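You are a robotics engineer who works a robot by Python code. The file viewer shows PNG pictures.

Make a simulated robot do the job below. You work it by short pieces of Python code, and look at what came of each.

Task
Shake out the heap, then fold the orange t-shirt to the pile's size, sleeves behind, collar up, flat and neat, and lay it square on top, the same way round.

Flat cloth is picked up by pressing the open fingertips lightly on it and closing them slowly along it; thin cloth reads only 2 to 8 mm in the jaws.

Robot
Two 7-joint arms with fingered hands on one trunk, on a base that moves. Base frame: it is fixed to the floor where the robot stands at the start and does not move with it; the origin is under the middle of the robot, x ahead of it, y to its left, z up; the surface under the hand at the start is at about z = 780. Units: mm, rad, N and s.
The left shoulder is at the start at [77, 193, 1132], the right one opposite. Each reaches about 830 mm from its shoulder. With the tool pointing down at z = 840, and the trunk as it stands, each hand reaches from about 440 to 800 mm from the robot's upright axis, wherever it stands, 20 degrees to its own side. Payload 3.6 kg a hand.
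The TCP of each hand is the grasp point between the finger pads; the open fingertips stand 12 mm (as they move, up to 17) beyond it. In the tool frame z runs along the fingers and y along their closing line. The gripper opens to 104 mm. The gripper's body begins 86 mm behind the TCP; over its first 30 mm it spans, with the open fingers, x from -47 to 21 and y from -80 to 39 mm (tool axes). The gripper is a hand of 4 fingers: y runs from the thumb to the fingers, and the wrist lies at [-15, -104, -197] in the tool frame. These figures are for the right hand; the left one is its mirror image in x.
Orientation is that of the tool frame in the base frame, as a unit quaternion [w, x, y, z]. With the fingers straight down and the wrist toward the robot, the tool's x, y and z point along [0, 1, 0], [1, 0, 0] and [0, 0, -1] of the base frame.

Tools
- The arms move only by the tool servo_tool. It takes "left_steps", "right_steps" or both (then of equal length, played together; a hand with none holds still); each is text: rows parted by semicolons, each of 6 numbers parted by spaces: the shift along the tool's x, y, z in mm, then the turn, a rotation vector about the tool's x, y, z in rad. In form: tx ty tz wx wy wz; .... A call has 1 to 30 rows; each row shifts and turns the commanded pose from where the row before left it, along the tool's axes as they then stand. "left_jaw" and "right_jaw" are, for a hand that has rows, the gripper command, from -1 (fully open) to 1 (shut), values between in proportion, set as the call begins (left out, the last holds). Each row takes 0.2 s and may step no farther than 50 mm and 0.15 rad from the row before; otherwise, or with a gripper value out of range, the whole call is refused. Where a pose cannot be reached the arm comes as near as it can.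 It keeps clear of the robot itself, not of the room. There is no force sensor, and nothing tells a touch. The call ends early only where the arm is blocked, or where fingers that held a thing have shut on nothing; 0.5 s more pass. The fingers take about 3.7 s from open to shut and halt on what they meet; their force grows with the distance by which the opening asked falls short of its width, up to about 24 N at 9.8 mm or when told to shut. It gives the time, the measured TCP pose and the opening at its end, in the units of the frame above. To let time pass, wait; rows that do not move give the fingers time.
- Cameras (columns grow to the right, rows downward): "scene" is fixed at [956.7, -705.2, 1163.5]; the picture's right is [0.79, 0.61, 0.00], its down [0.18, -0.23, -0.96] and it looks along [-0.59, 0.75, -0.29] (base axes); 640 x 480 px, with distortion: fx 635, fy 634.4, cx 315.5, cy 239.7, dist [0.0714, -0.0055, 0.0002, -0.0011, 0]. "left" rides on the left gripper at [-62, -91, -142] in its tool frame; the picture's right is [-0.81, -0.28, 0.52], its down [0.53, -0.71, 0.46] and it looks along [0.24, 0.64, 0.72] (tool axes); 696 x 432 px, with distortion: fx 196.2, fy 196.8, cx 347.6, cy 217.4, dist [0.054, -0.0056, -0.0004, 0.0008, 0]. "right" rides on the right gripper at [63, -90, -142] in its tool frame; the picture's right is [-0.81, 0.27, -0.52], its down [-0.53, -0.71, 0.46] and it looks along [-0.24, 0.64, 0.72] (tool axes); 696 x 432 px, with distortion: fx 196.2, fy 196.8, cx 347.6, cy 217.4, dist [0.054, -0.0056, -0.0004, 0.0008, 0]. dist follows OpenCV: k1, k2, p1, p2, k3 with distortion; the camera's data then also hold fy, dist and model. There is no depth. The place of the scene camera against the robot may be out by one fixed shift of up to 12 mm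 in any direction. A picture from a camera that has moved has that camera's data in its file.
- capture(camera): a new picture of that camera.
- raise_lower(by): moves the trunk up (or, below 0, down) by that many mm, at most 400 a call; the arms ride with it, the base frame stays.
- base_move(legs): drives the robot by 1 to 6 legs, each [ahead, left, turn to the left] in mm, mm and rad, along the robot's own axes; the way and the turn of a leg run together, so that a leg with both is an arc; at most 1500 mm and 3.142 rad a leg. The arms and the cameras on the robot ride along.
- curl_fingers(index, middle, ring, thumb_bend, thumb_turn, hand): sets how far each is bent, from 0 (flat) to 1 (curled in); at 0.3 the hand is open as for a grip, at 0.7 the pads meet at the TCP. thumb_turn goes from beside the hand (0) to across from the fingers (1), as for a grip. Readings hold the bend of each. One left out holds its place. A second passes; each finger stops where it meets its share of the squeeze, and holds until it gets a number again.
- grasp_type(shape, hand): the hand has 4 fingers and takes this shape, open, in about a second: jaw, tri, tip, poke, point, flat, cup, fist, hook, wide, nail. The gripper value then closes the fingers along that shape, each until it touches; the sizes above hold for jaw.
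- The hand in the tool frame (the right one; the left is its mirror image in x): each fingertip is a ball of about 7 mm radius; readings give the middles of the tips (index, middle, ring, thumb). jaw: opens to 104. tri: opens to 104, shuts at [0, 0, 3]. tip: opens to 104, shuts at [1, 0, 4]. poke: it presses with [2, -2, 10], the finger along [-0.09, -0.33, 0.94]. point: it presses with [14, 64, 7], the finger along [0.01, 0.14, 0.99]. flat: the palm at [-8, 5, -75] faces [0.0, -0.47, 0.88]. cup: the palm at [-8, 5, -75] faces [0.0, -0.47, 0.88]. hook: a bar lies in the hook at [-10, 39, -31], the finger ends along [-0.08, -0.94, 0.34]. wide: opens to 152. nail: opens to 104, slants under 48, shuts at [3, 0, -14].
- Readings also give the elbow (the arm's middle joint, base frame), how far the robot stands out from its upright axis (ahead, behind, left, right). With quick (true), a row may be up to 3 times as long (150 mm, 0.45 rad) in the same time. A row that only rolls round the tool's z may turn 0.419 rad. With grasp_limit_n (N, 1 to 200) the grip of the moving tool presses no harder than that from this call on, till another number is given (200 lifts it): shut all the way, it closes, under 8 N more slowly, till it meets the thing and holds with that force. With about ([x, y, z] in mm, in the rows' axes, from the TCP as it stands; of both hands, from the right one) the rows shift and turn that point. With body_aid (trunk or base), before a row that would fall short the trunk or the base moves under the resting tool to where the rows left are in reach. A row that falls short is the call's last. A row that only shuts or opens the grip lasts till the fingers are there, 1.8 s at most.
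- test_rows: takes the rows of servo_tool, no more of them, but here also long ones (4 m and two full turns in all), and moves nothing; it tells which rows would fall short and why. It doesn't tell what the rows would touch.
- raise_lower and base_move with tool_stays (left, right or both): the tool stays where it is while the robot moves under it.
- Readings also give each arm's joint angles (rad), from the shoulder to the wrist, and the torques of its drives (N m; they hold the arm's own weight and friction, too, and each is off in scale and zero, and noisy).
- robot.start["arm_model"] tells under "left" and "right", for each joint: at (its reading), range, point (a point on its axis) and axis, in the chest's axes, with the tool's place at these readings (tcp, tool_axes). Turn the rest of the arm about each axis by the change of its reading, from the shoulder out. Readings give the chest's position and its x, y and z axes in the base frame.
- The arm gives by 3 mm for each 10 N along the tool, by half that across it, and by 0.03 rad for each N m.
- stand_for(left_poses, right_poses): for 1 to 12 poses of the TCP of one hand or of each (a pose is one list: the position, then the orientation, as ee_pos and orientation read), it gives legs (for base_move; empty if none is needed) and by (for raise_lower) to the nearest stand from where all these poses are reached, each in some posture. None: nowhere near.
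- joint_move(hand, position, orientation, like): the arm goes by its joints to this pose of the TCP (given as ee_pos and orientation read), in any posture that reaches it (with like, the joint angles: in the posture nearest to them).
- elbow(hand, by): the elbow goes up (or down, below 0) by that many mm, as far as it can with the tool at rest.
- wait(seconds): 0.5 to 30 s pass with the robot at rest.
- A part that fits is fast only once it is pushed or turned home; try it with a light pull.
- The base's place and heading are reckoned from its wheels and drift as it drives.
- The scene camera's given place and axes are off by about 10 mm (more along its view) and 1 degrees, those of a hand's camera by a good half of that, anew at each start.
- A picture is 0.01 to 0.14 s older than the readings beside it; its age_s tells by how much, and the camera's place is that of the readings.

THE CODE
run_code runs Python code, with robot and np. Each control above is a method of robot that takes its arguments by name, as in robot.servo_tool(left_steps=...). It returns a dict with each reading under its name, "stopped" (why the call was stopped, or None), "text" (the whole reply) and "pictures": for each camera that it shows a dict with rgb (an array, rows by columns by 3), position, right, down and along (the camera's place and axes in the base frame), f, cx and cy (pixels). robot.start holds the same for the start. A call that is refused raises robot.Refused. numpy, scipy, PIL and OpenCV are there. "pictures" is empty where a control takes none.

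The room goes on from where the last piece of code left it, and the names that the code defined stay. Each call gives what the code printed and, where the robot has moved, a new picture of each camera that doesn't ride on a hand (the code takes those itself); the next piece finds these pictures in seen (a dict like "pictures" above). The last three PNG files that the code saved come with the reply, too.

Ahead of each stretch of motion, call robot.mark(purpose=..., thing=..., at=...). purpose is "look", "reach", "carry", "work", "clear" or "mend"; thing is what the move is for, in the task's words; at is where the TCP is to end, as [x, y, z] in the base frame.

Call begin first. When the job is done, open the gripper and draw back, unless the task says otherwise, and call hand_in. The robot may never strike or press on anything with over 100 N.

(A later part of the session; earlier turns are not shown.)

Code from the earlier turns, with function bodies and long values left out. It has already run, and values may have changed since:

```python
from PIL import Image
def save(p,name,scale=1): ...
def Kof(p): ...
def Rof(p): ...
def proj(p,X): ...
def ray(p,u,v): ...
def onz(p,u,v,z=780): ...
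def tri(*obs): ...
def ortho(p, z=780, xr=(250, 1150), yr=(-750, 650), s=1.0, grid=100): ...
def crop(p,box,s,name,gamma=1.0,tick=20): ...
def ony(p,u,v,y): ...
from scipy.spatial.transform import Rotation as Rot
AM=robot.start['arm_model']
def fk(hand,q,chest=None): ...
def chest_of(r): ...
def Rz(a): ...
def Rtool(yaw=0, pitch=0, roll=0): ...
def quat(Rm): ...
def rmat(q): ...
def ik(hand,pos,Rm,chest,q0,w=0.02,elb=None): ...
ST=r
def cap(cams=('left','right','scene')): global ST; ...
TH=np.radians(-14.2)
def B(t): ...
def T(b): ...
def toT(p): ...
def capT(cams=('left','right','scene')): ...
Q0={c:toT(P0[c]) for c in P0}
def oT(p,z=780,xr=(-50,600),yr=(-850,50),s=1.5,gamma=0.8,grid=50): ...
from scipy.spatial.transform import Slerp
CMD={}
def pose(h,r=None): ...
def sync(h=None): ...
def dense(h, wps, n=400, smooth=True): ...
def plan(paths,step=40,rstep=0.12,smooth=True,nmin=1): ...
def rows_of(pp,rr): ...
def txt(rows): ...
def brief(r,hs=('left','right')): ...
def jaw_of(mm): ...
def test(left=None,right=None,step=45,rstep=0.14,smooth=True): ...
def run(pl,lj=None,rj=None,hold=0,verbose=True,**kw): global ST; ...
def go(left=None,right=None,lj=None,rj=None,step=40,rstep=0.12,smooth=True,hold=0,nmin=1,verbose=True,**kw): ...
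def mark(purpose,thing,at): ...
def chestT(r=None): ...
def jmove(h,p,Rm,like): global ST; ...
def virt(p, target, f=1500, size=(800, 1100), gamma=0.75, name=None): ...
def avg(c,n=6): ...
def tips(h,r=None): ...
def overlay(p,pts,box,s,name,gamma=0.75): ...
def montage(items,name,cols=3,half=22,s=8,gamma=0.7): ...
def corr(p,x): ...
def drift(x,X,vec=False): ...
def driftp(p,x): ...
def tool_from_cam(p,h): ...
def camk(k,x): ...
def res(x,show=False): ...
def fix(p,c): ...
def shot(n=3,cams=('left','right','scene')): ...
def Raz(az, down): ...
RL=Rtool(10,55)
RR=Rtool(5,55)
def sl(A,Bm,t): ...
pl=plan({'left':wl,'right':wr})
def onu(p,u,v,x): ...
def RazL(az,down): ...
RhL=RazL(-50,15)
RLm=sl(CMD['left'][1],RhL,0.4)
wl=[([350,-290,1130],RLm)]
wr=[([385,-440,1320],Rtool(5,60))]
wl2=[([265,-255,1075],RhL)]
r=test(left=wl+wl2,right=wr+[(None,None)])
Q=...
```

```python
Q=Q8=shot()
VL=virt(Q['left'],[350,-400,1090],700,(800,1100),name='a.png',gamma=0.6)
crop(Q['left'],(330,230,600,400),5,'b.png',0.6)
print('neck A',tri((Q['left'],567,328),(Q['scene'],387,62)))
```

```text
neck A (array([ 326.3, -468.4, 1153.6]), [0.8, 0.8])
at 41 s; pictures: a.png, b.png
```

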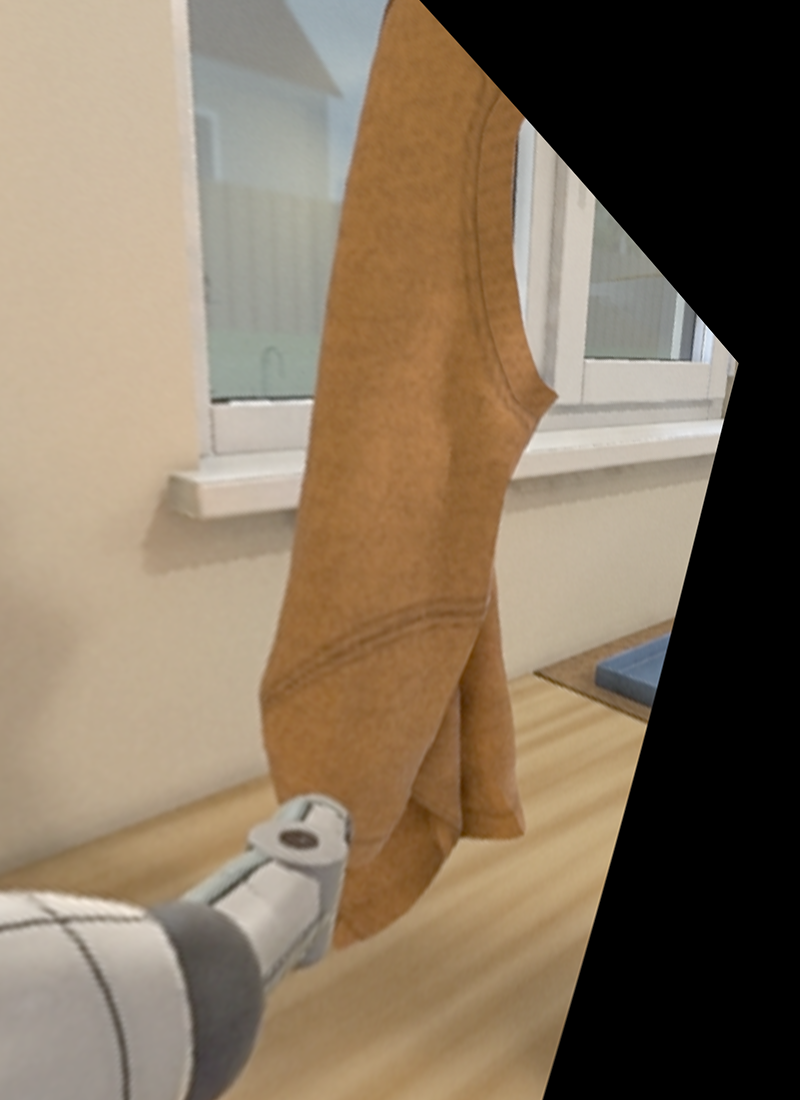

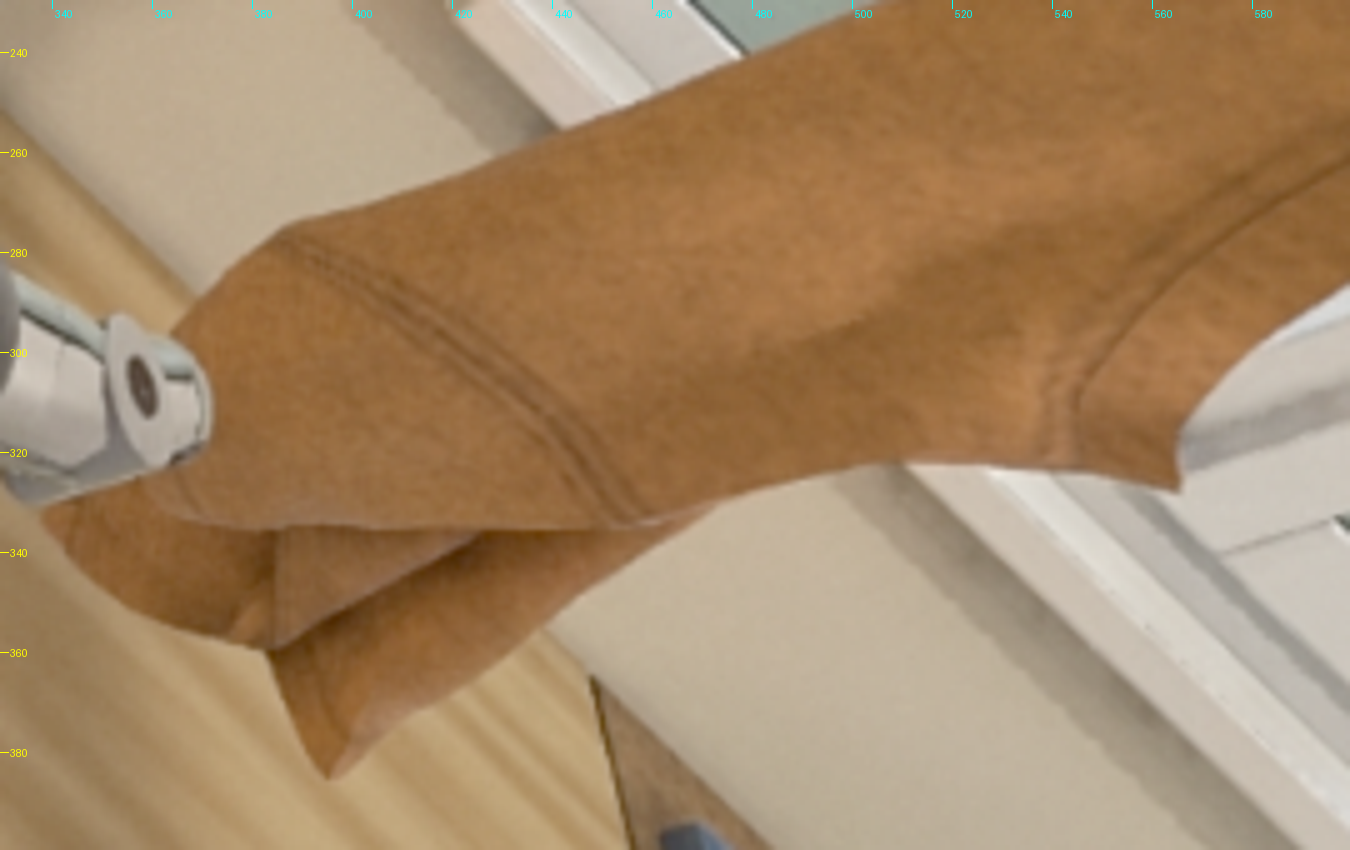

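```python
NA=np.array([326.3,-468.4,1153.6]); o=Q['left']['position']; d=ray(Q['left'],456,335)
print(o.round(),d.round(2))
for t in range(280,420,15):
    X=o+d*t; print(t,X.round(),round(np.linalg.norm(X-NA)),round(np.linalg.norm(X-pose('right')[0])),proj(Q['scene'],X).round())
crop(Q['scene'],(360,0,520,240),5,'a.png',0.6)
```

```text
[ 129. -224. 1164.] [ 0.66 -0.68 -0.33]
280 [ 313. -414. 1071.] 100 260 [425. 184.]
295 [ 323. -424. 1066.] 98 262 [426. 196.]
310 [ 333. -434. 1061.] 99 264 [426. 208.]
325 [ 342. -445. 1056.] 102 267 [426. 220.]
340 [ 352. -455. 1051.] 107 271 [427. 234.]
355 [ 362. -465. 1046.] 114 276 [427. 248.]
370 [ 372. -475. 1041.] 122 281 [428. 264.]
385 [ 382. -485. 1036.] 131 287 [428. 280.]
400 [ 392. -496. 1031.] 142 294 [429. 297.]
415 [ 401. -506. 1026.] 153 301 [429. 316.]
at 41 s; pictures: a.png
```

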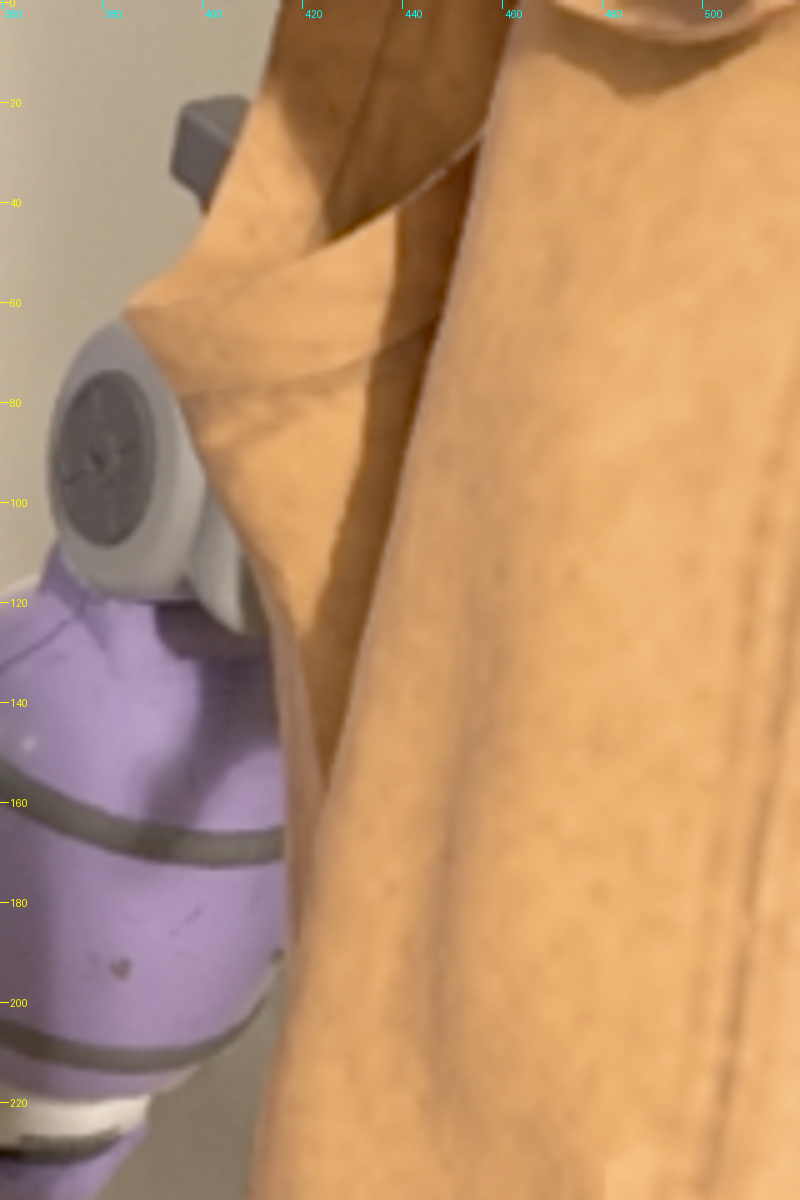

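```python
J2=np.array([330,-432,1062.])
RhL=RazL(-22,15)
pre=J2-RhL[:,2]*65
r=test(left=[(pre,RhL),(J2+RhL[:,2]*15,RhL)])
if 'every row' in r['text']:
    mark('reach','orange t-shirt, left shoulder',J2)
    go(left=[(pre,RhL)])
    Q=Q9=shot()
    save(Q['left'],'l.png',2)
    crop(Q['left'],(300,170,560,380),5,'b.png',0.6)
```

```text
every row is in reach
left fingertips at the last pose, as now bent (base frame): [[810.0, -306.0, 1065.0], [806.0, -304.0, 1048.0], [800.0, -298.0, 1033.0], [758.0, -373.0, 1059.0]]
left T [ 270.3 -407.4 1080.4] err [-1.5  1.   1.6] 0.007 open 68.4 elbow [ -24. -254.  902.] q [ 1.21  0.01 -0.74  2.1  -0.66 -1.73  2.09]
t 42.9 stopped None trunk [-365.0, 171.0]
at 44 s; pictures: scene, l.png, b.png
```

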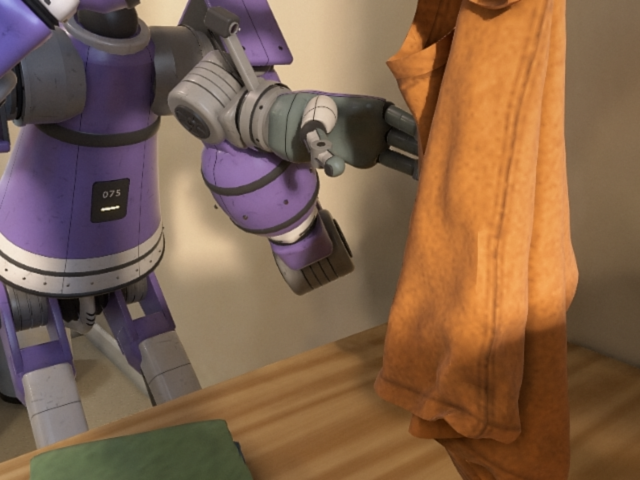

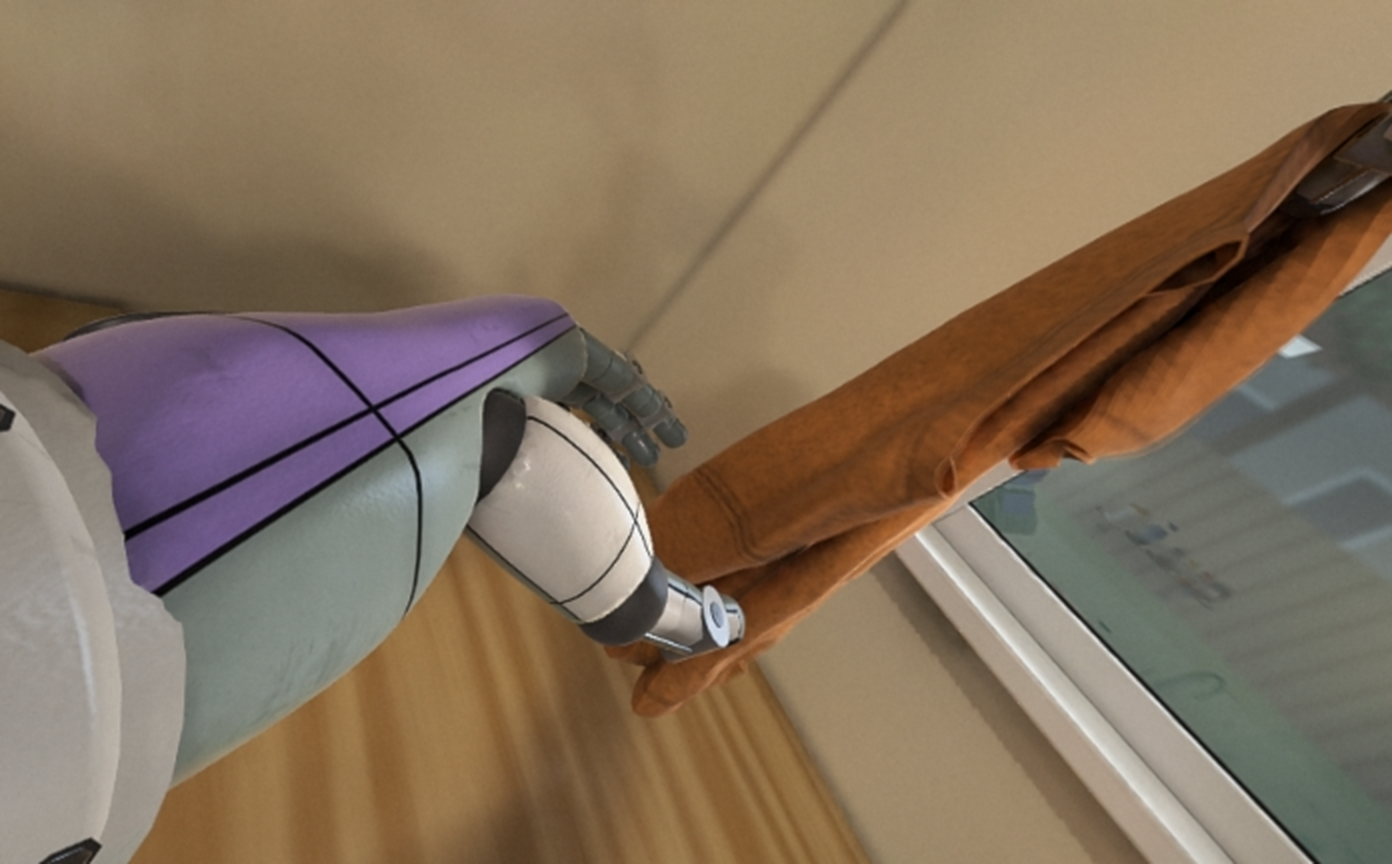

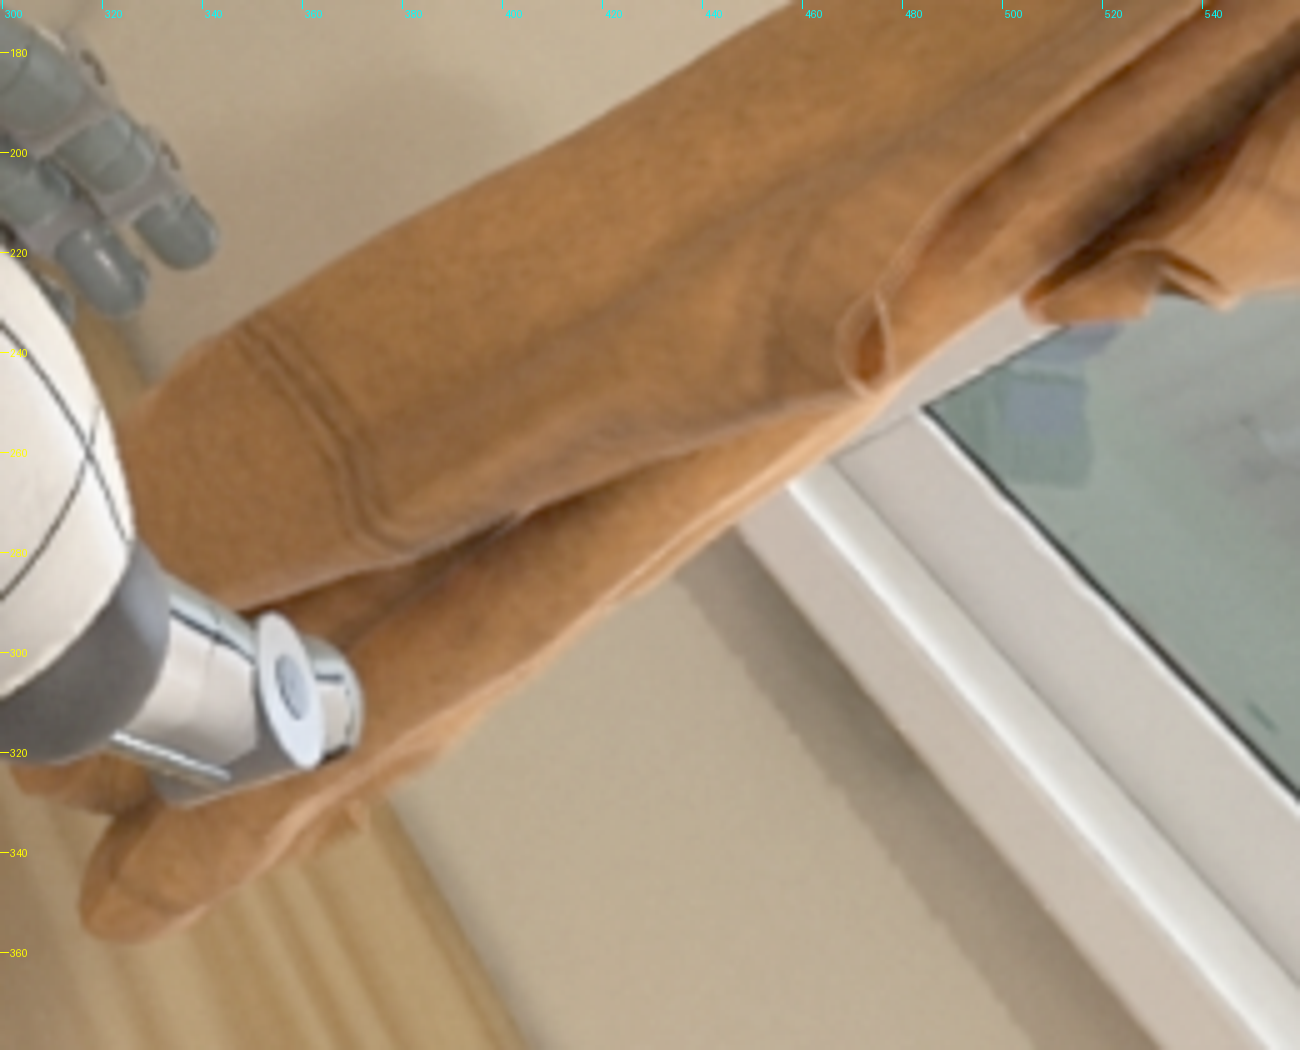

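```python
print('J2',tri((Q8['left'],456,335),(Q9['left'],380,279)))
print('seam far',tri((Q8['left'],388,276),(Q9['left'],351,233)))
print('seam mid',tri((Q8['left'],438,311),(Q9['left'],371,262)))
print('NA',tri((Q8['left'],567,328),(Q9['left'],474,247),(Q9['scene'],387,62)))
print('hem corner',tri((Q8['left'],396,386),(Q9['left'],322,356),(Q9['scene'],375,388)))
virt(Q9['left'],[350,-440,1080],800,(700,1000),name='a.png',gamma=0.6)
Q=shot(); Image.fromarray(np.hstack([Q9['scene']['rgb'][:,330:],Q['scene']['rgb'][:,330:]])).save('b.png')
```

```text
J2 (array([ 336.6, -437.6, 1061.1]), [2.1, 2.1])
seam far (array([ 395.2, -356.5, 1028. ]), [5.7, 5.7])
seam mid (array([ 354.8, -415.4, 1056.6]), [0.2, 0.2])
NA (array([ 316.9, -457.8, 1154.3]), [1.4, 1.3, 1.3])
hem corner (array([ 330.7, -469.7,  936.9]), [4.0, 3.1, 3.9])
at 44 s; pictures: a.png, b.png
```

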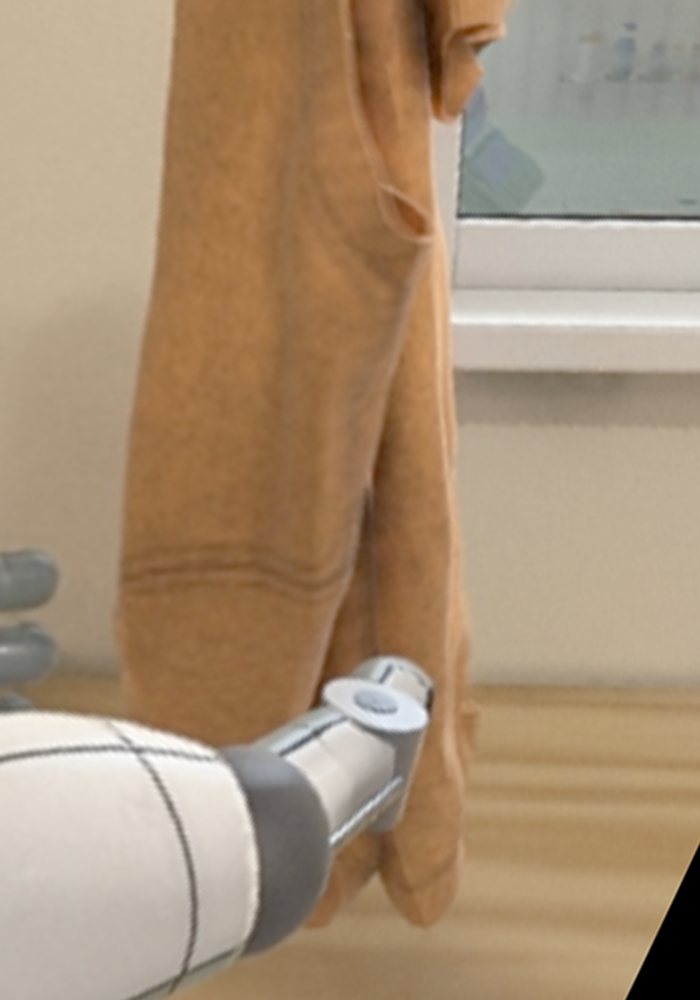

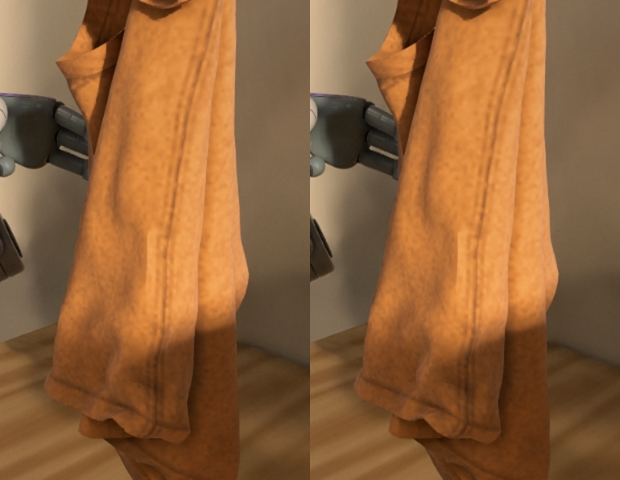

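```python
RhL=RazL(-8,15)
g=np.array([347,-430,1058.])
w=[(g-RhL[:,2]*35+[0,2,0],RhL),(g,RhL)]
r=test(left=w)
if 'every row' in r['text']:
    go(left=w,lj=40,step=18)
    Q=shot()
    crop(Q['left'],(280,170,500,350),6,'b.png',0.6)
```

```text
every row is in reach
left fingertips at the last pose, as now bent (base frame): [[807.0, -294.0, 1064.0], [803.0, -292.0, 1048.0], [795.0, -288.0, 1032.0], [772.0, -371.0, 1059.0]]
left T [ 345.7 -428.8 1059.1] err [-1.3  1.2  1.1] 0.006 open 39.6 elbow [  29. -269.  969.] q [ 1.5  -0.03 -0.95  1.58 -0.61 -1.82  2.5 ]
t 45.1 stopped None trunk [-365.0, 171.0]
at 46 s; pictures: scene, b.png
```

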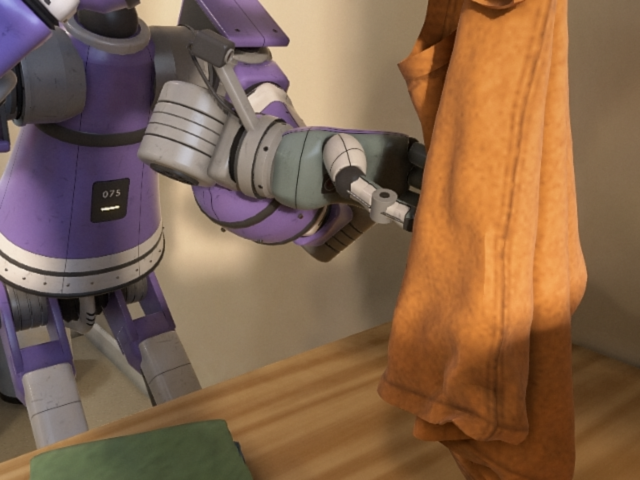

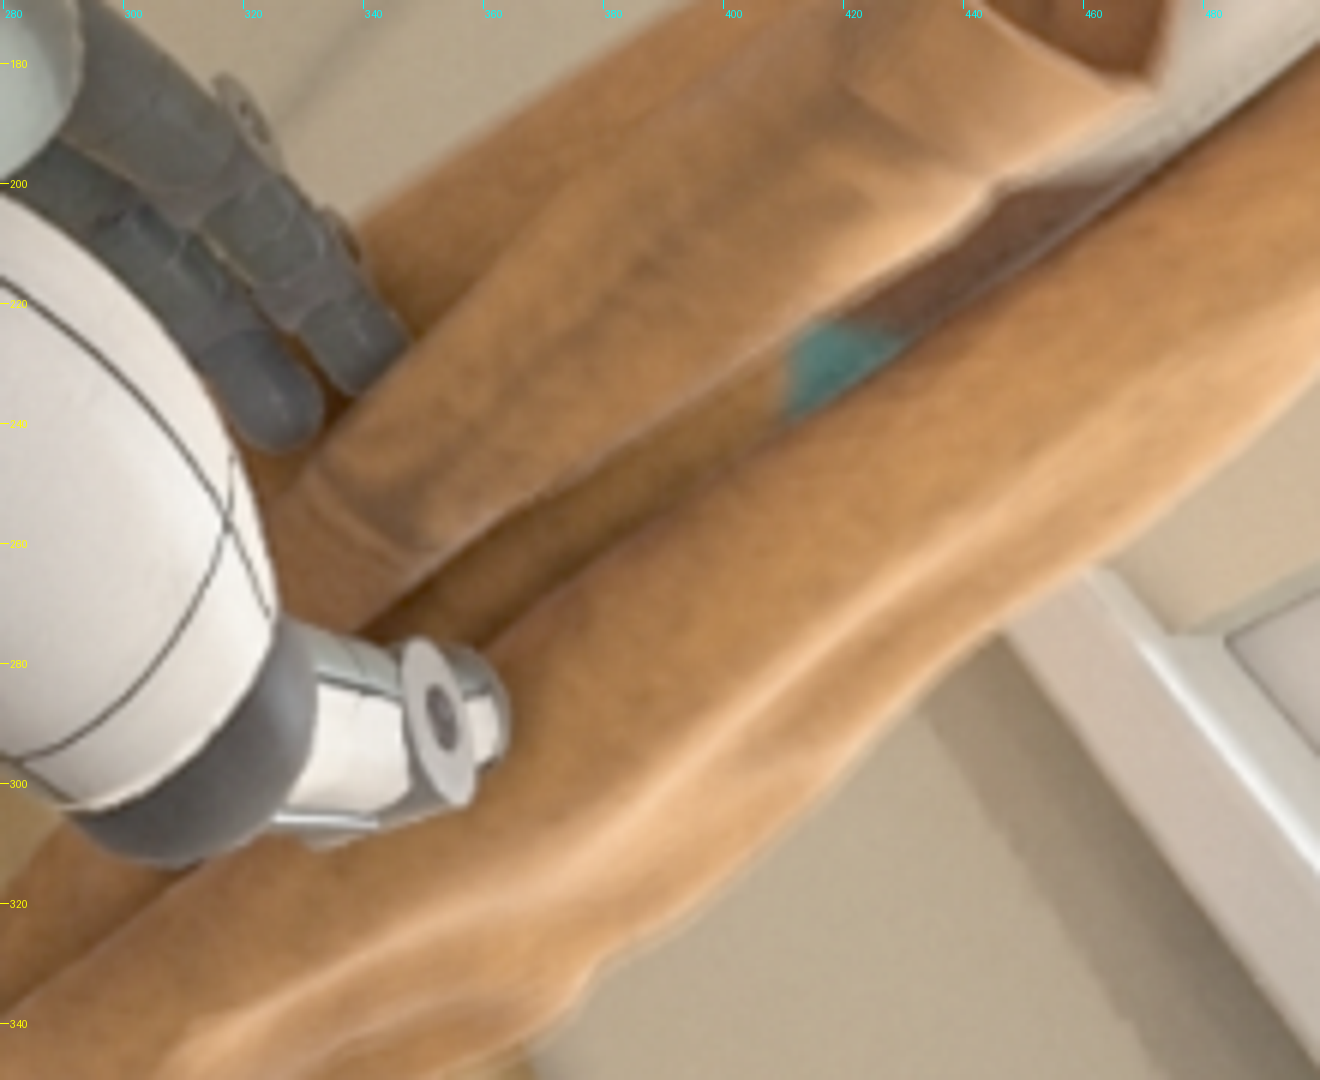

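```python
go(left=[(g+RhL[:,2]*3,RhL)],lj=0,nmin=3,hold=3)
print(ST['left_fingertips'])
Q=shot()
crop(Q['left'],(280,170,500,350),6,'b.png',0.6)
```

```text
left T [ 347.8 -429.2 1059. ] err [-2.1  1.2  1.8] 0.006 open 0.0 elbow [  29. -269.  969.] q [ 1.5  -0.03 -0.95  1.57 -0.61 -1.81  2.5 ]
t 48.0 stopped None trunk [-365.0, 171.0]
[[-7.0, 3.1, 3.6], [10.8, 6.0, 3.6], [27.5, 0.6, 0.9], [-0.1, -11.9, 4.6]]
at 49 s; pictures: scene, b.png
```

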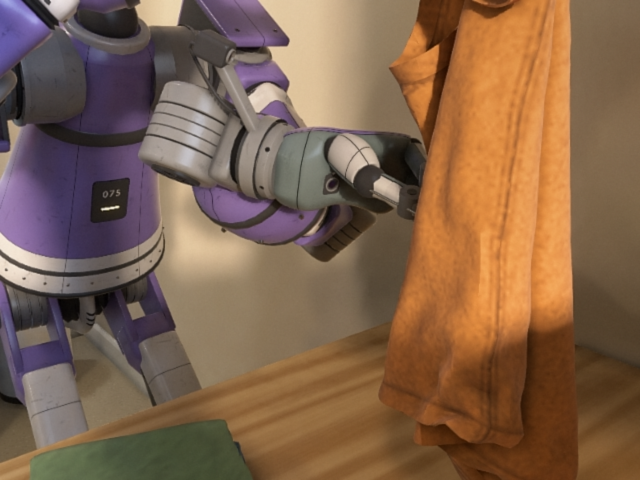

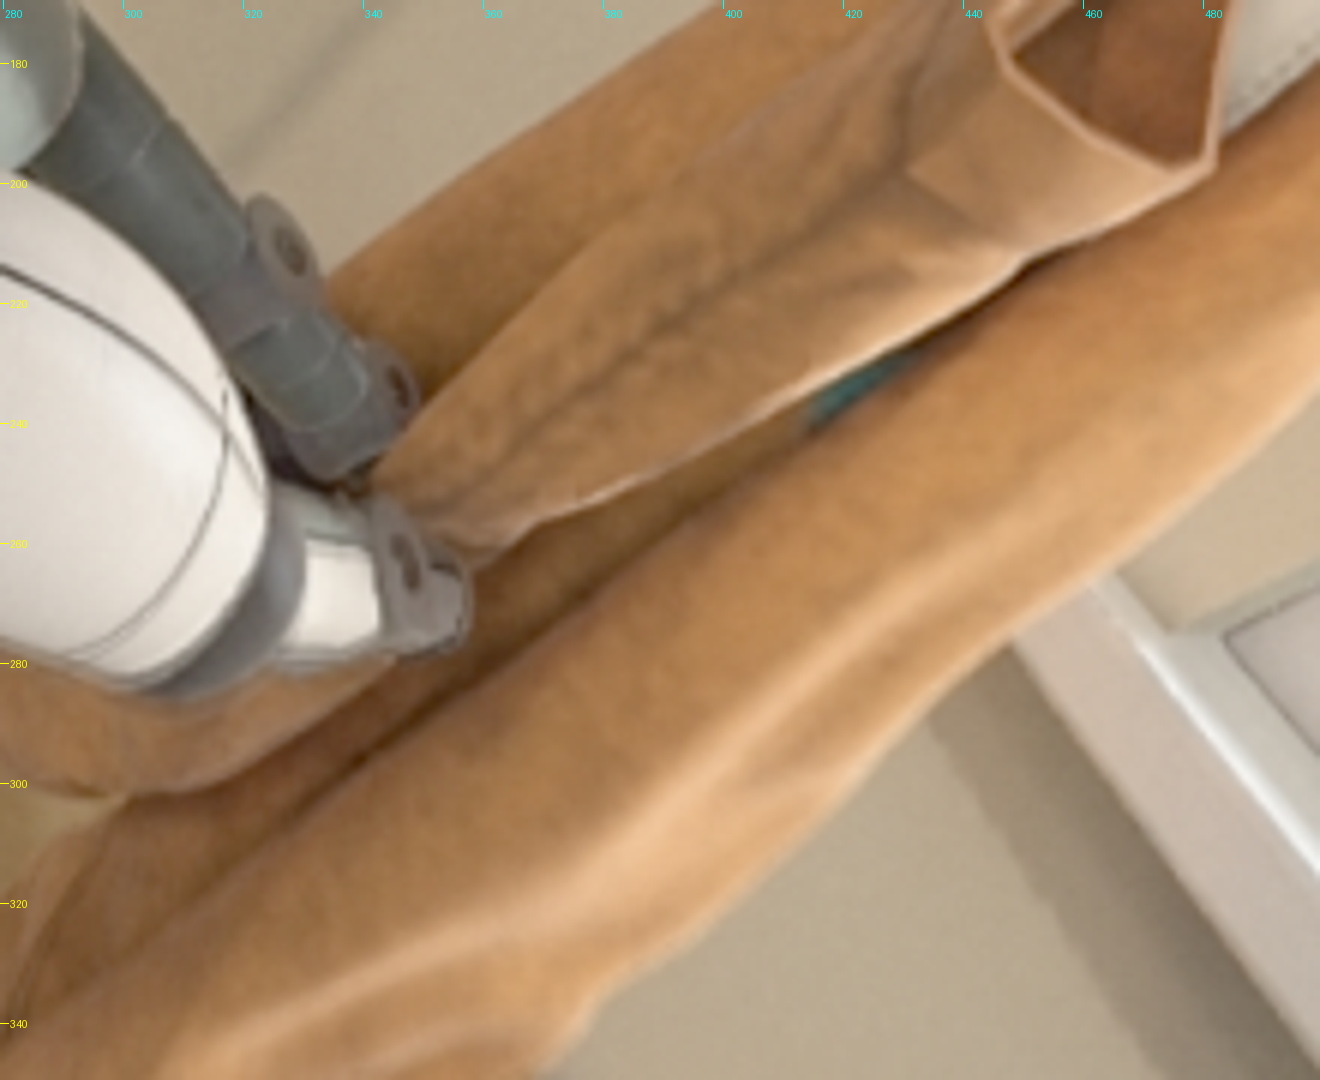

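```python
RL=Rtool(0,45);RR=Rtool(0,45)
wl=[([365,-265,1120],sl(CMD['left'][1],RL,.55)),([380,-178,1235],RL)]
wr=[([383,-442,1275],sl(CMD['right'][1],RR,.55)),([380,-445,1235],RR)]
pl=plan({'left':wl,'right':wr}); print(np.linalg.norm(pl['left'][0]-pl['right'][0],axis=1).round())
r=test(left=wl,right=wr)
if 'every row' in r['text']:
    mark('work','orange t-shirt, spread and shake out',[380,-178,1235])
    run(pl,hold=2)
    Q=shot()
    virt(Q['left'],[380,-280,1190],450,(1000,750),name='a.png')
    virt(Q['right'],[380,-340,1190],450,(1000,750),name='b.png')
```

```text
[265. 258. 252. 246. 241. 238. 236. 236. 236. 238. 240. 244. 249. 257.
 267.]
every row is in reach
left fingertips at the last pose, as now bent (base frame): [[882.0, -102.0, 1235.0], [886.0, -84.0, 1235.0], [887.0, -67.0, 1235.0], [875.0, -93.0, 1225.0]]
right fingertips at the last pose, as now bent (base frame): [[823.0, -349.0, 1235.0], [818.0, -365.0, 1232.0], [810.0, -381.0, 1234.0], [813.0, -352.0, 1227.0]]
!! time: 51.5
left_ee_pos: [851.8, -156.4, 1139.1]
left_orientation: [0.44, 0.561, 0.692, 0.113]
left_opening: 0.0
left_shape: jaw
left_bend: [0.7, 0.71, 0.72, 0.7, 1.0]
left_fingertips: [[-6.6, 1.2, 3.8], [10.7, 0.2, 3.6], [28.0, -0.5, 1.0], [-1.0, -10.2, 3.8]]
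left_joint angles: [1.693, 0.74, -0.873, 1.943, 0.065, -1.326, 1.553]
left_joint torques: [16.57, 2.32, 6.79, 3.3, -1.18, 0.64, -0.09]
left_elbow: [543.0, 129.0, 1050.0]
right_ee_pos: [818.9, -353.0, 1266.0]
right_orientation: [0.332, 0.706, 0.567, 0.266]
right_opening: 0.0
right_shape: jaw
right_bend: [0.7, 0.71, 0.72, 0.7, 1.0]
right_fingertips: [[7.4, 3.2, 3.8], [-9.6, 2.3, 5.0], [-27.9, 0.0, 1.5], [2.0, -6.8, 3.2]]
right_joint angles: [2.058, 0.232, -0.89, 1.55, 0.169, -1.342, 0.866]
right_joint torques: [17.65, -1.2, 6.47, 1.21, -1.0, 0.71, 0.09]
right_elbow: [459.0, -499.0, 1135.0]
left joints allow a turn about the tool's z of: [1.222, -1.047]
right joints allow a turn about the tool's z of: [1.571, -1.92]
trunk travel left (down, up): [-365.0, 171.0]
robot x, y, heading: [147.3, -166.9, -0.255]
stands out: [720.0, 270.0, 460.0, 320.0]
chest position: [203.5, -182.4, 1142.2]
chest axes: [[0.832, -0.2167, -0.5107], [0.2524, 0.9676, 0.0005], [0.4941, -0.1293, 0.8598]]
stopped in row 11 (left hand): the arm was blocked; the commanded pose is now the measured one
left T [ 366.8 -243.9 1139.1] err [-13.2 -65.9 -95.9] 0.559 open 0.0 elbow [  -3.  -43. 1050.] q [ 1.69  0.74 -0.87  1.94  0.06 -1.33  1.55]
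right T [ 383.2 -442.5 1266. ] err [ 3.2  2.5 31. ] 0.098 open 0.0 elbow [  70. -672. 1135.] q [ 2.06  0.23 -0.89  1.55  0.17 -1.34  0.87]
t 51.5 stopped stopped in row 11 (left hand): the arm was blocked; the commanded pose is now the measured one trunk [-365.0, 171.0]
Traceback (most recent call last):
  File "code32", line 9, in <module>
    run(pl,hold=2)
    ~~~^^^^^^^^^^^
  File "code8", line 63, in run
    print('!!',ST['text']); brief(ST); raise RuntimeError('stopped')
                                       ^^^^^^^^^^^^^^^^^^^^^^^^^^^^^
RuntimeError: stopped
at 52 s; pictures: scene
```

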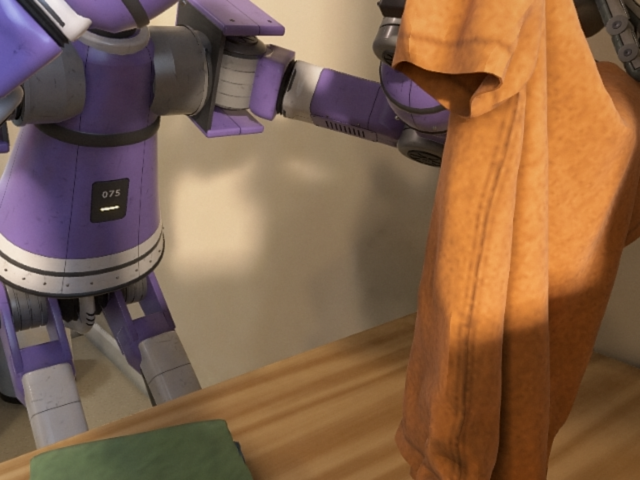

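```python
def jac(h,q,chest):
    p,a,pts=fk(h,q,chest); Jm=np.zeros((6,7))
    for i in range(7):
        dq=np.array(q,float); dq[i]+=1e-5; p2,a2,_=fk(h,dq,chest)
        Jm[:3,i]=(p2-p)/1e-5/1000; Jm[3:,i]=Rot.from_matrix(a2@a.T).as_rotvec()/1e-5
    return p,a,pts,Jm
def sim(h,pp,rr,q0,chest,W=np.ones(7),sub=2):
    q=np.array(q0,float); lo,hi=np.array(AM[h]['range']).T; out=[]
    for i in range(1,len(pp)):
        for it in range(sub+1):
            p,a,pts,Jm=jac(h,q,chest)
            e=np.concatenate([(pp[i]-p)/1000,Rot.from_matrix(rr[i]@a.T).as_rotvec()])
            Wc=W.copy()
            for _ in range(3):
                Jw=Jm*Wc; dq=Wc*(Jw.T@np.linalg.solve(Jw@Jw.T+1e-6*np.eye(6),e))
                bad=((q+dq<lo+.02)|(q+dq>hi-.02))&(Wc>0)
                if not bad.any(): break
                Wc[bad]=0
            q=np.clip(q+dq*(0.5 if it==0 else 1),lo+.02,hi-.02)
        p,a,pts=fk(h,q,chest); out.append((q.copy(),pts[3],np.linalg.norm(p-pp[i]),pts[5]))
    return out
o=sim('left',*pl['left'],[1.5,-0.03,-0.95,1.57,-0.61,-1.81,2.5],chestT())
for i,(q,e,er,wr_) in enumerate(o): print(i+1,pl['left'][0][i+1].round(),q.round(2),e.round(),round(er,1))
print(ST['left_joint torques'])
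print(robot.capture(camera='scene')['text'])
```

```text
1 [ 352. -405. 1061.] [ 1.5   0.07 -0.95  1.65 -0.56 -1.78  2.39] [  30. -239.  968.] 0.0
2 [ 353. -381. 1066.] [ 1.51  0.17 -0.95  1.74 -0.51 -1.75  2.29] [  31. -209.  971.] 0.0
3 [ 355. -358. 1073.] [ 1.52  0.26 -0.94  1.8  -0.44 -1.7   2.18] [  29. -179.  976.] 0.0
4 [ 357. -336. 1081.] [ 1.54  0.36 -0.93  1.86 -0.37 -1.66  2.09] [  26. -151.  984.] 0.0
5 [ 359. -315. 1091.] [ 1.56  0.44 -0.92  1.9  -0.3  -1.6   1.99] [  22. -124.  995.] 0.0
6 [ 361. -295. 1101.] [ 1.58  0.53 -0.91  1.93 -0.21 -1.54  1.89] [  17. -100. 1007.] 0.0
7 [ 363. -277. 1112.] [ 1.62  0.61 -0.9   1.94 -0.13 -1.47  1.79] [  11.  -78. 1021.] 0.0
8 [ 366. -260. 1124.] [ 1.65  0.68 -0.89  1.95 -0.04 -1.4   1.69] [   4.  -59. 1036.] 0.0
9 [ 368. -244. 1137.] [ 1.7   0.74 -0.89  1.94  0.06 -1.33  1.57] [  -3.  -43. 1052.] 0.0
10 [ 370. -229. 1153.] [ 1.76  0.8  -0.89  1.92  0.16 -1.26  1.44] [  -9.  -30. 1069.] 0.0
11 [ 373. -214. 1171.] [ 1.82  0.84 -0.9   1.88  0.27 -1.19  1.3 ] [ -14.  -20. 1086.] 0.0
12 [ 375. -201. 1191.] [ 1.89  0.87 -0.91  1.83  0.39 -1.13  1.14] [ -17.  -13. 1104.] 0.0
13 [ 377. -189. 1213.] [ 1.98  0.89 -0.93  1.77  0.52 -1.09  0.96] [ -19.  -10. 1121.] 0.0
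14 [ 380. -178. 1235.] [ 2.06  0.89 -0.94  1.69  0.65 -1.06  0.76] [ -19.  -10. 1139.] 0.0
[16.57, 2.32, 6.79, 3.3, -1.18, 0.64, -0.09]
taken
at 54 s; pictures: none, as the robot has not moved
```

```python
sync()
def selfmotion(h,q0,chest,dz):
    q=np.array(q0,float); p0,a0,pts=fk(h,q,chest); z0=pts[3][2]; lo,hi=np.array(AM[h]['range']).T
    for _ in range(200):
        p,a,pts,Jm=jac(h,q,chest); n=np.linalg.svd(Jm)[2][-1]
        if (pts[3][2]-z0-dz)*np.sign(dz)>=0: break
        g=(fk(h,q+n*1e-3,chest)[2][3][2]-pts[3][2])/1e-3
        if abs(g)<8: break
        e=np.concatenate([(p0-p)/1000,Rot.from_matrix(a0@a.T).as_rotvec()])
        qn=q+0.02*n*np.sign(g*dz)+np.linalg.pinv(Jm)@e
        if (qn<lo+.03).any() or (qn>hi-.03).any(): break
        q=qn
    return q,fk(h,q,chest)[2][3]
def predict(pl,q0=None,chest=None,show=True):
    res={}
    for h in pl:
        o=sim(h,*pl[h],(q0 or {}).get(h,ST[h+'_joint angles']),chest or chestT())
        E=np.array([x[1] for x in o]); Wr=np.array([x[3] for x in o])
        res[h]=dict(q=o[-1][0],ev=E[:,1].max(),err=max(x[2] for x in o),E=E,W=Wr)
        if show: print(h,'rows',len(o),'elbow v max',E[:,1].max().round(),'z min',E[:,2].min().round(),'end',E[-1].round(),'wrist v max',Wr[:,1].max().round(),'err',round(res[h]['err'],1),'q',o[-1][0].round(2))
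    return res
wl=[([380,-178,1235],RL)];wr=[([380,-445,1235],RR)]
pl=plan({'left':wl,'right':wr})
for dz in [-60,-90,-110,-130]:
    q,e=selfmotion('left',ST['left_joint angles'],chestT(),dz); print(dz,q.round(2),e.round()); predict({'left':pl['left']},{'left':q})
mark('mend','left elbow away from the wall',CMD['left'][0])
ST=robot.elbow(hand='left',by=-110); brief(ST)
```

```text
-60 [ 1.47  0.53 -0.53  1.94 -0.04 -1.33  1.25] [  2. -92. 989.]
left rows 5 elbow v max -41.0 z min 1009.0 end [   6.  -41. 1094.] wrist v max -163.0 err 0.0 q [ 1.85  0.73 -0.58  1.69  0.55 -1.19  0.55]
-90 [ 1.39  0.37 -0.36  1.94 -0.11 -1.32  1.06] [   4. -133.  959.]
left rows 5 elbow v max -67.0 z min 980.0 end [  20.  -67. 1070.] wrist v max -163.0 err 0.0 q [ 1.77  0.62 -0.4   1.69  0.48 -1.26  0.42]
-110 [ 1.34  0.21 -0.22  1.94 -0.17 -1.29  0.87] [   4. -179.  940.]
left rows 5 elbow v max -98.0 z min 960.0 end [  33.  -98. 1052.] wrist v max -163.0 err 0.0 q [ 1.72  0.49 -0.24  1.69  0.4  -1.32  0.28]
-130 [ 1.31  0.   -0.05  1.94 -0.24 -1.24  0.64] [   2. -238.  930.]
left rows 5 elbow v max -142.0 z min 947.0 end [  47. -142. 1038.] wrist v max -163.0 err 0.0 q [ 1.69  0.32 -0.07  1.69  0.28 -1.38  0.1 ]
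left T [ 366.8 -243.4 1139.1] err [-0.   0.5  0. ] 0.003 open 0.0 elbow [   4. -160.  946.] q [ 1.35  0.27 -0.27  1.94 -0.15 -1.3   0.95]
right T [ 383.3 -441.6 1265.8] err [ 0.2  1.  -0.2] 0.002 open 0.0 elbow [  70. -672. 1135.] q [ 2.06  0.23 -0.89  1.55  0.17 -1.34  0.87]
t 55.6 stopped None trunk [-365.0, 171.0]
at 56 s; pictures: scene
```

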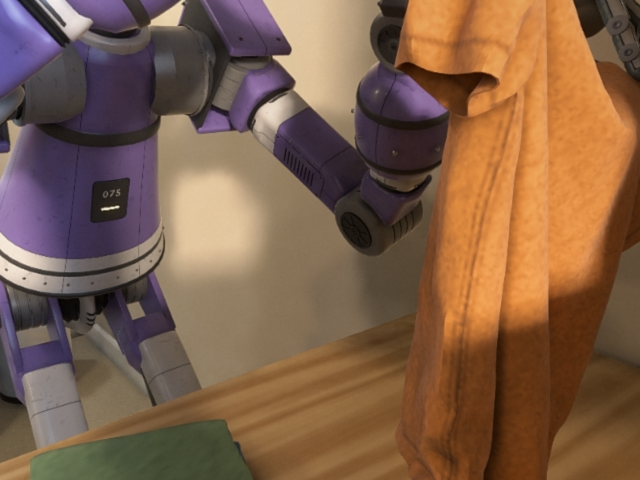

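```python
print('bin',onz(fix(Q0['scene'],'scene'),35,400,0).round())
def stand_now(r=None):
    x,y,h=(r or ST)['robot x, y, heading']; return np.array([*T([x,y,0])[:2],h-TH])
def xf(s_from,s_to):
    Rm=Rz(s_to[2]-s_from[2]); a=np.array([*s_from[:2],0]); b=np.array([*s_to[:2],0])
    return (lambda X:b+Rm@(np.asarray(X,float)-a)),Rm
def whatif(stand,seq,q=None,cmd=None):
    f,Rm=xf(stand_now(),stand); c,C=chestT(); chs=(f(c),Rm@C)
    keep=dict(CMD); q=dict(q) if q else {h:np.array(ST[h+'_joint angles']) for h in CMD}
    for h in CMD:
        p,a,_=fk(h,q[h],chs); CMD[h]=(p,a)
    print('start',{h:CMD[h][0].round() for h in CMD})
    for name,paths in seq:
        print('--',name); pl=plan(paths); r=predict(pl,q,chs)
        for h in pl:
            q[h]=r[h]['q']; CMD[h]=(pl[h][0][-1],pl[h][1][-1])
            fi,Ri=xf(stand,np.zeros(3)); print('    robot-frame elbow',fi(r[h]['E'][-1]).round(),'wrist',fi(r[h]['W'][-1]).round())
    CMD.update(keep); return q
print(stand_now())
def seq_for(yl,yr):
    return [('spread',{'left':[([380,-160,1235],Rtool(yl,48))],'right':[([380,-427,1235],Rtool(yr,48))]}),
     ('lay',{'left':[([400,-142,1150],Rtool(yl,42)),([200,-142,930],Rtool(yl,25)),([15,-142,797],Rtool(yl,12))],'right':[([400,-409,1150],Rtool(yr,42)),([200,-409,930],Rtool(yr,25)),([15,-409,797],Rtool(yr,12))]})]
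for st,yl,yr in [((-385,-480,0.26),15,15),((-385,-480,0.26),25,20),((-400,-480,0.15),20,20)]:
    print('=====',st,yl,yr); whatif(np.array(st),seq_for(yl,yr))
```

```text
bin [-1514.  -283.     0.]
[-3.13495842e+02 -4.26741792e+02 -7.16324622e-03]
===== (-385, -480, 0.26) 15 15
start {'left': array([ 223., -123., 1139.]), 'right': array([ 291., -311., 1266.])}
-- spread
left rows 5 elbow v max -137.0 z min 974.0 end [ -66. -170. 1120.] wrist v max -193.0 err 0.0 q [ 1.99  0.13 -0.53  0.99  0.12 -0.9   0.47]
right rows 5 elbow v max -633.0 z min 1116.0 end [  47. -691. 1116.] wrist v max -411.0 err 0.0 q [ 1.98  0.47 -0.81  1.45  0.32 -1.09  0.72]
    robot-frame elbow [ 388.  217. 1120.] wrist [ 605.  127. 1289.]
    robot-frame elbow [ 364. -315. 1116.] wrist [ 536. -161. 1289.]
-- lay
left rows 16 elbow v max -57.0 z min 900.0 end [-389.  -57.  909.] wrist v max -164.0 err 0.0 q [ 0.54  0.8  -0.33  2.27  0.22 -1.2   0.75]
right rows 16 elbow v max -678.0 z min 892.0 end [ -83. -737.  892.] wrist v max -460.0 err 0.0 q [ 1.06  0.53 -1.26  2.35 -0.16 -1.75  1.27]
    robot-frame elbow [105. 410. 909.] wrist [330. 239. 968.]
    robot-frame elbow [ 226. -326.  892.] wrist [262. -49. 968.]
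===== (-385, -480, 0.26) 25 20
start {'left': array([ 223., -123., 1139.]), 'right': array([ 291., -311., 1266.])}
-- spread
left rows 5 elbow v max -141.0 z min 976.0 end [ -58. -195. 1127.] wrist v max -200.0 err 0.0 q [ 2.01  0.05 -0.55  0.93 -0.14 -1.    0.64]
right rows 5 elbow v max -635.0 z min 1114.0 end [  46. -701. 1114.] wrist v max -414.0 err 0.0 q [ 1.97  0.5  -0.79  1.44  0.43 -1.01  0.65]
    robot-frame elbow [ 389.  192. 1127.] wrist [ 606.   89. 1289.]
    robot-frame elbow [ 359. -325. 1114.] wrist [ 539. -180. 1289.]
-- lay
left rows 16 elbow v max -85.0 z min 880.0 end [-378.  -85.  883.] wrist v max -189.0 err 0.0 q [ 0.56  0.67 -0.34  2.28  0.05 -1.37  0.83]
right rows 16 elbow v max -688.0 z min 895.0 end [ -86. -751.  895.] wrist v max -472.0 err 0.0 q [ 1.05  0.57 -1.23  2.37 -0.13 -1.66  1.2 ]
    robot-frame elbow [109. 380. 883.] wrist [330. 214. 968.]
    robot-frame elbow [ 219. -338.  895.] wrist [264. -62. 968.]
===== (-400, -480, 0.15) 20 20
start {'left': array([ 243., -192., 1139.]), 'right': array([ 291., -386., 1266.])}
-- spread
left rows 5 elbow v max -161.0 z min 975.0 end [ -56. -182. 1115.] wrist v max -220.0 err 0.0 q [ 1.97  0.21 -0.49  1.03 -0.02 -0.98  0.53]
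right rows 5 elbow v max -671.0 z min 1127.0 end [  15. -690. 1129.] wrist v max -456.0 err 0.0 q [ 2.03  0.32 -0.85  1.23  0.45 -0.89  0.6 ]
    robot-frame elbow [ 384.  243. 1115.] wrist [ 604.  172. 1289.]
    robot-frame elbow [ 379. -270. 1129.] wrist [ 570. -122. 1289.]
-- lay
left rows 16 elbow v max -65.0 z min 897.0 end [-384.  -65.  905.] wrist v max -177.0 err 0.0 q [ 0.42  0.78 -0.18  2.3   0.15 -1.27  0.83]
right rows 16 elbow v max -672.0 z min 895.0 end [-114. -752.  895.] wrist v max -472.0 err 0.0 q [ 1.11  0.48 -1.25  2.26 -0.07 -1.59  1.14]
    robot-frame elbow [ 78. 408. 905.] wrist [318. 259. 968.]
    robot-frame elbow [ 242. -312.  895.] wrist [284. -35. 968.]
at 56 s; pictures: none, as the robot has not moved
```

```python
for st,yl,yr in [((-385,-520,0.26),30,20),((-375,-530,0.3),35,25),((-385,-530,0.26),40,25)]:
    print('=====',st,yl,yr); whatif(np.array(st),seq_for(yl,yr))
```

```text
===== (-385, -520, 0.26) 30 20
start {'left': array([ 223., -163., 1139.]), 'right': array([ 291., -351., 1266.])}
-- spread
left rows 5 elbow v max -179.0 z min 977.0 end [ -60. -230. 1136.] wrist v max -236.0 err 0.0 q [ 2.04  0.06 -0.54  0.84 -0.2  -0.98  0.68]
right rows 5 elbow v max -669.0 z min 1120.0 end [  50. -710. 1120.] wrist v max -446.0 err 0.0 q [ 2.    0.4  -0.83  1.37  0.37 -1.02  0.69]
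    robot-frame elbow [ 389.  196. 1136.] wrist [ 619.  109. 1289.]
    robot-frame elbow [ 372. -295. 1120.] wrist [ 549. -141. 1289.]
-- lay
left rows 16 elbow v max -122.0 z min 883.0 end [-383. -122.  886.] wrist v max -201.0 err 0.0 q [ 0.54  0.69 -0.25  2.23  0.08 -1.35  0.83]
right rows 16 elbow v max -695.0 z min 889.0 end [ -74. -748.  889.] wrist v max -472.0 err 0.0 q [ 1.11  0.44 -1.28  2.26 -0.13 -1.7   1.22]
    robot-frame elbow [105. 384. 886.] wrist [342. 240. 968.]
    robot-frame elbow [ 242. -300.  889.] wrist [274. -23. 968.]
===== (-375, -530, 0.3) 35 25
start {'left': array([ 218., -149., 1139.]), 'right': array([ 294., -334., 1266.])}
-- spread
left rows 5 elbow v max -183.0 z min 978.0 end [ -56. -248. 1145.] wrist v max -235.0 err 0.1 q [ 2.07 -0.01 -0.56  0.77 -0.28 -1.01  0.76]
right rows 5 elbow v max -666.0 z min 1115.0 end [  65. -726. 1115.] wrist v max -443.0 err 0.0 q [ 1.98  0.48 -0.8   1.44  0.46 -0.99  0.63]
    robot-frame elbow [ 388.  175. 1145.] wrist [ 620.   79. 1289.]
    robot-frame elbow [ 362. -318. 1115.] wrist [ 539. -169. 1289.]
-- lay
left rows 16 elbow v max -143.0 z min 875.0 end [-377. -143.  877.] wrist v max -212.0 err 0.0 q [ 0.57  0.63 -0.28  2.23  0.02 -1.41  0.84]
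right rows 16 elbow v max -713.0 z min 889.0 end [ -59. -757.  889.] wrist v max -483.0 err 0.0 q [ 1.08  0.47 -1.27  2.3  -0.13 -1.66  1.18]
    robot-frame elbow [113. 370. 877.] wrist [346. 226. 968.]
    robot-frame elbow [ 234. -310.  889.] wrist [269. -34. 968.]
===== (-385, -530, 0.26) 40 25
start {'left': array([ 223., -173., 1139.]), 'right': array([ 291., -361., 1266.])}
-- spread
left rows 5 elbow v max -193.0 z min 979.0 end [ -54. -268. 1161.] wrist v max -251.0 err 0.2 q [ 2.12 -0.03 -0.56  0.64 -0.39 -1.02  0.85]
right rows 5 elbow v max -680.0 z min 1121.0 end [  50. -722. 1121.] wrist v max -458.0 err 0.0 q [ 2.    0.41 -0.82  1.34  0.47 -0.94  0.61]
    robot-frame elbow [ 387.  168. 1161.] wrist [ 632.   83. 1289.]
    robot-frame elbow [ 371. -297. 1121.] wrist [ 555. -150. 1289.]
-- lay
left rows 16 elbow v max -156.0 z min 868.0 end [-368. -156.  868.] wrist v max -222.0 err 0.0 q [ 0.57  0.58 -0.24  2.21 -0.06 -1.48  0.88]
right rows 16 elbow v max -706.0 z min 891.0 end [ -73. -760.  891.] wrist v max -483.0 err 0.0 q [ 1.11  0.45 -1.26  2.26 -0.09 -1.63  1.16]
    robot-frame elbow [113. 357. 868.] wrist [350. 225. 968.]
    robot-frame elbow [ 242. -302.  891.] wrist [279. -26. 968.]
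at 56 s; pictures: none, as the robot has not moved
```

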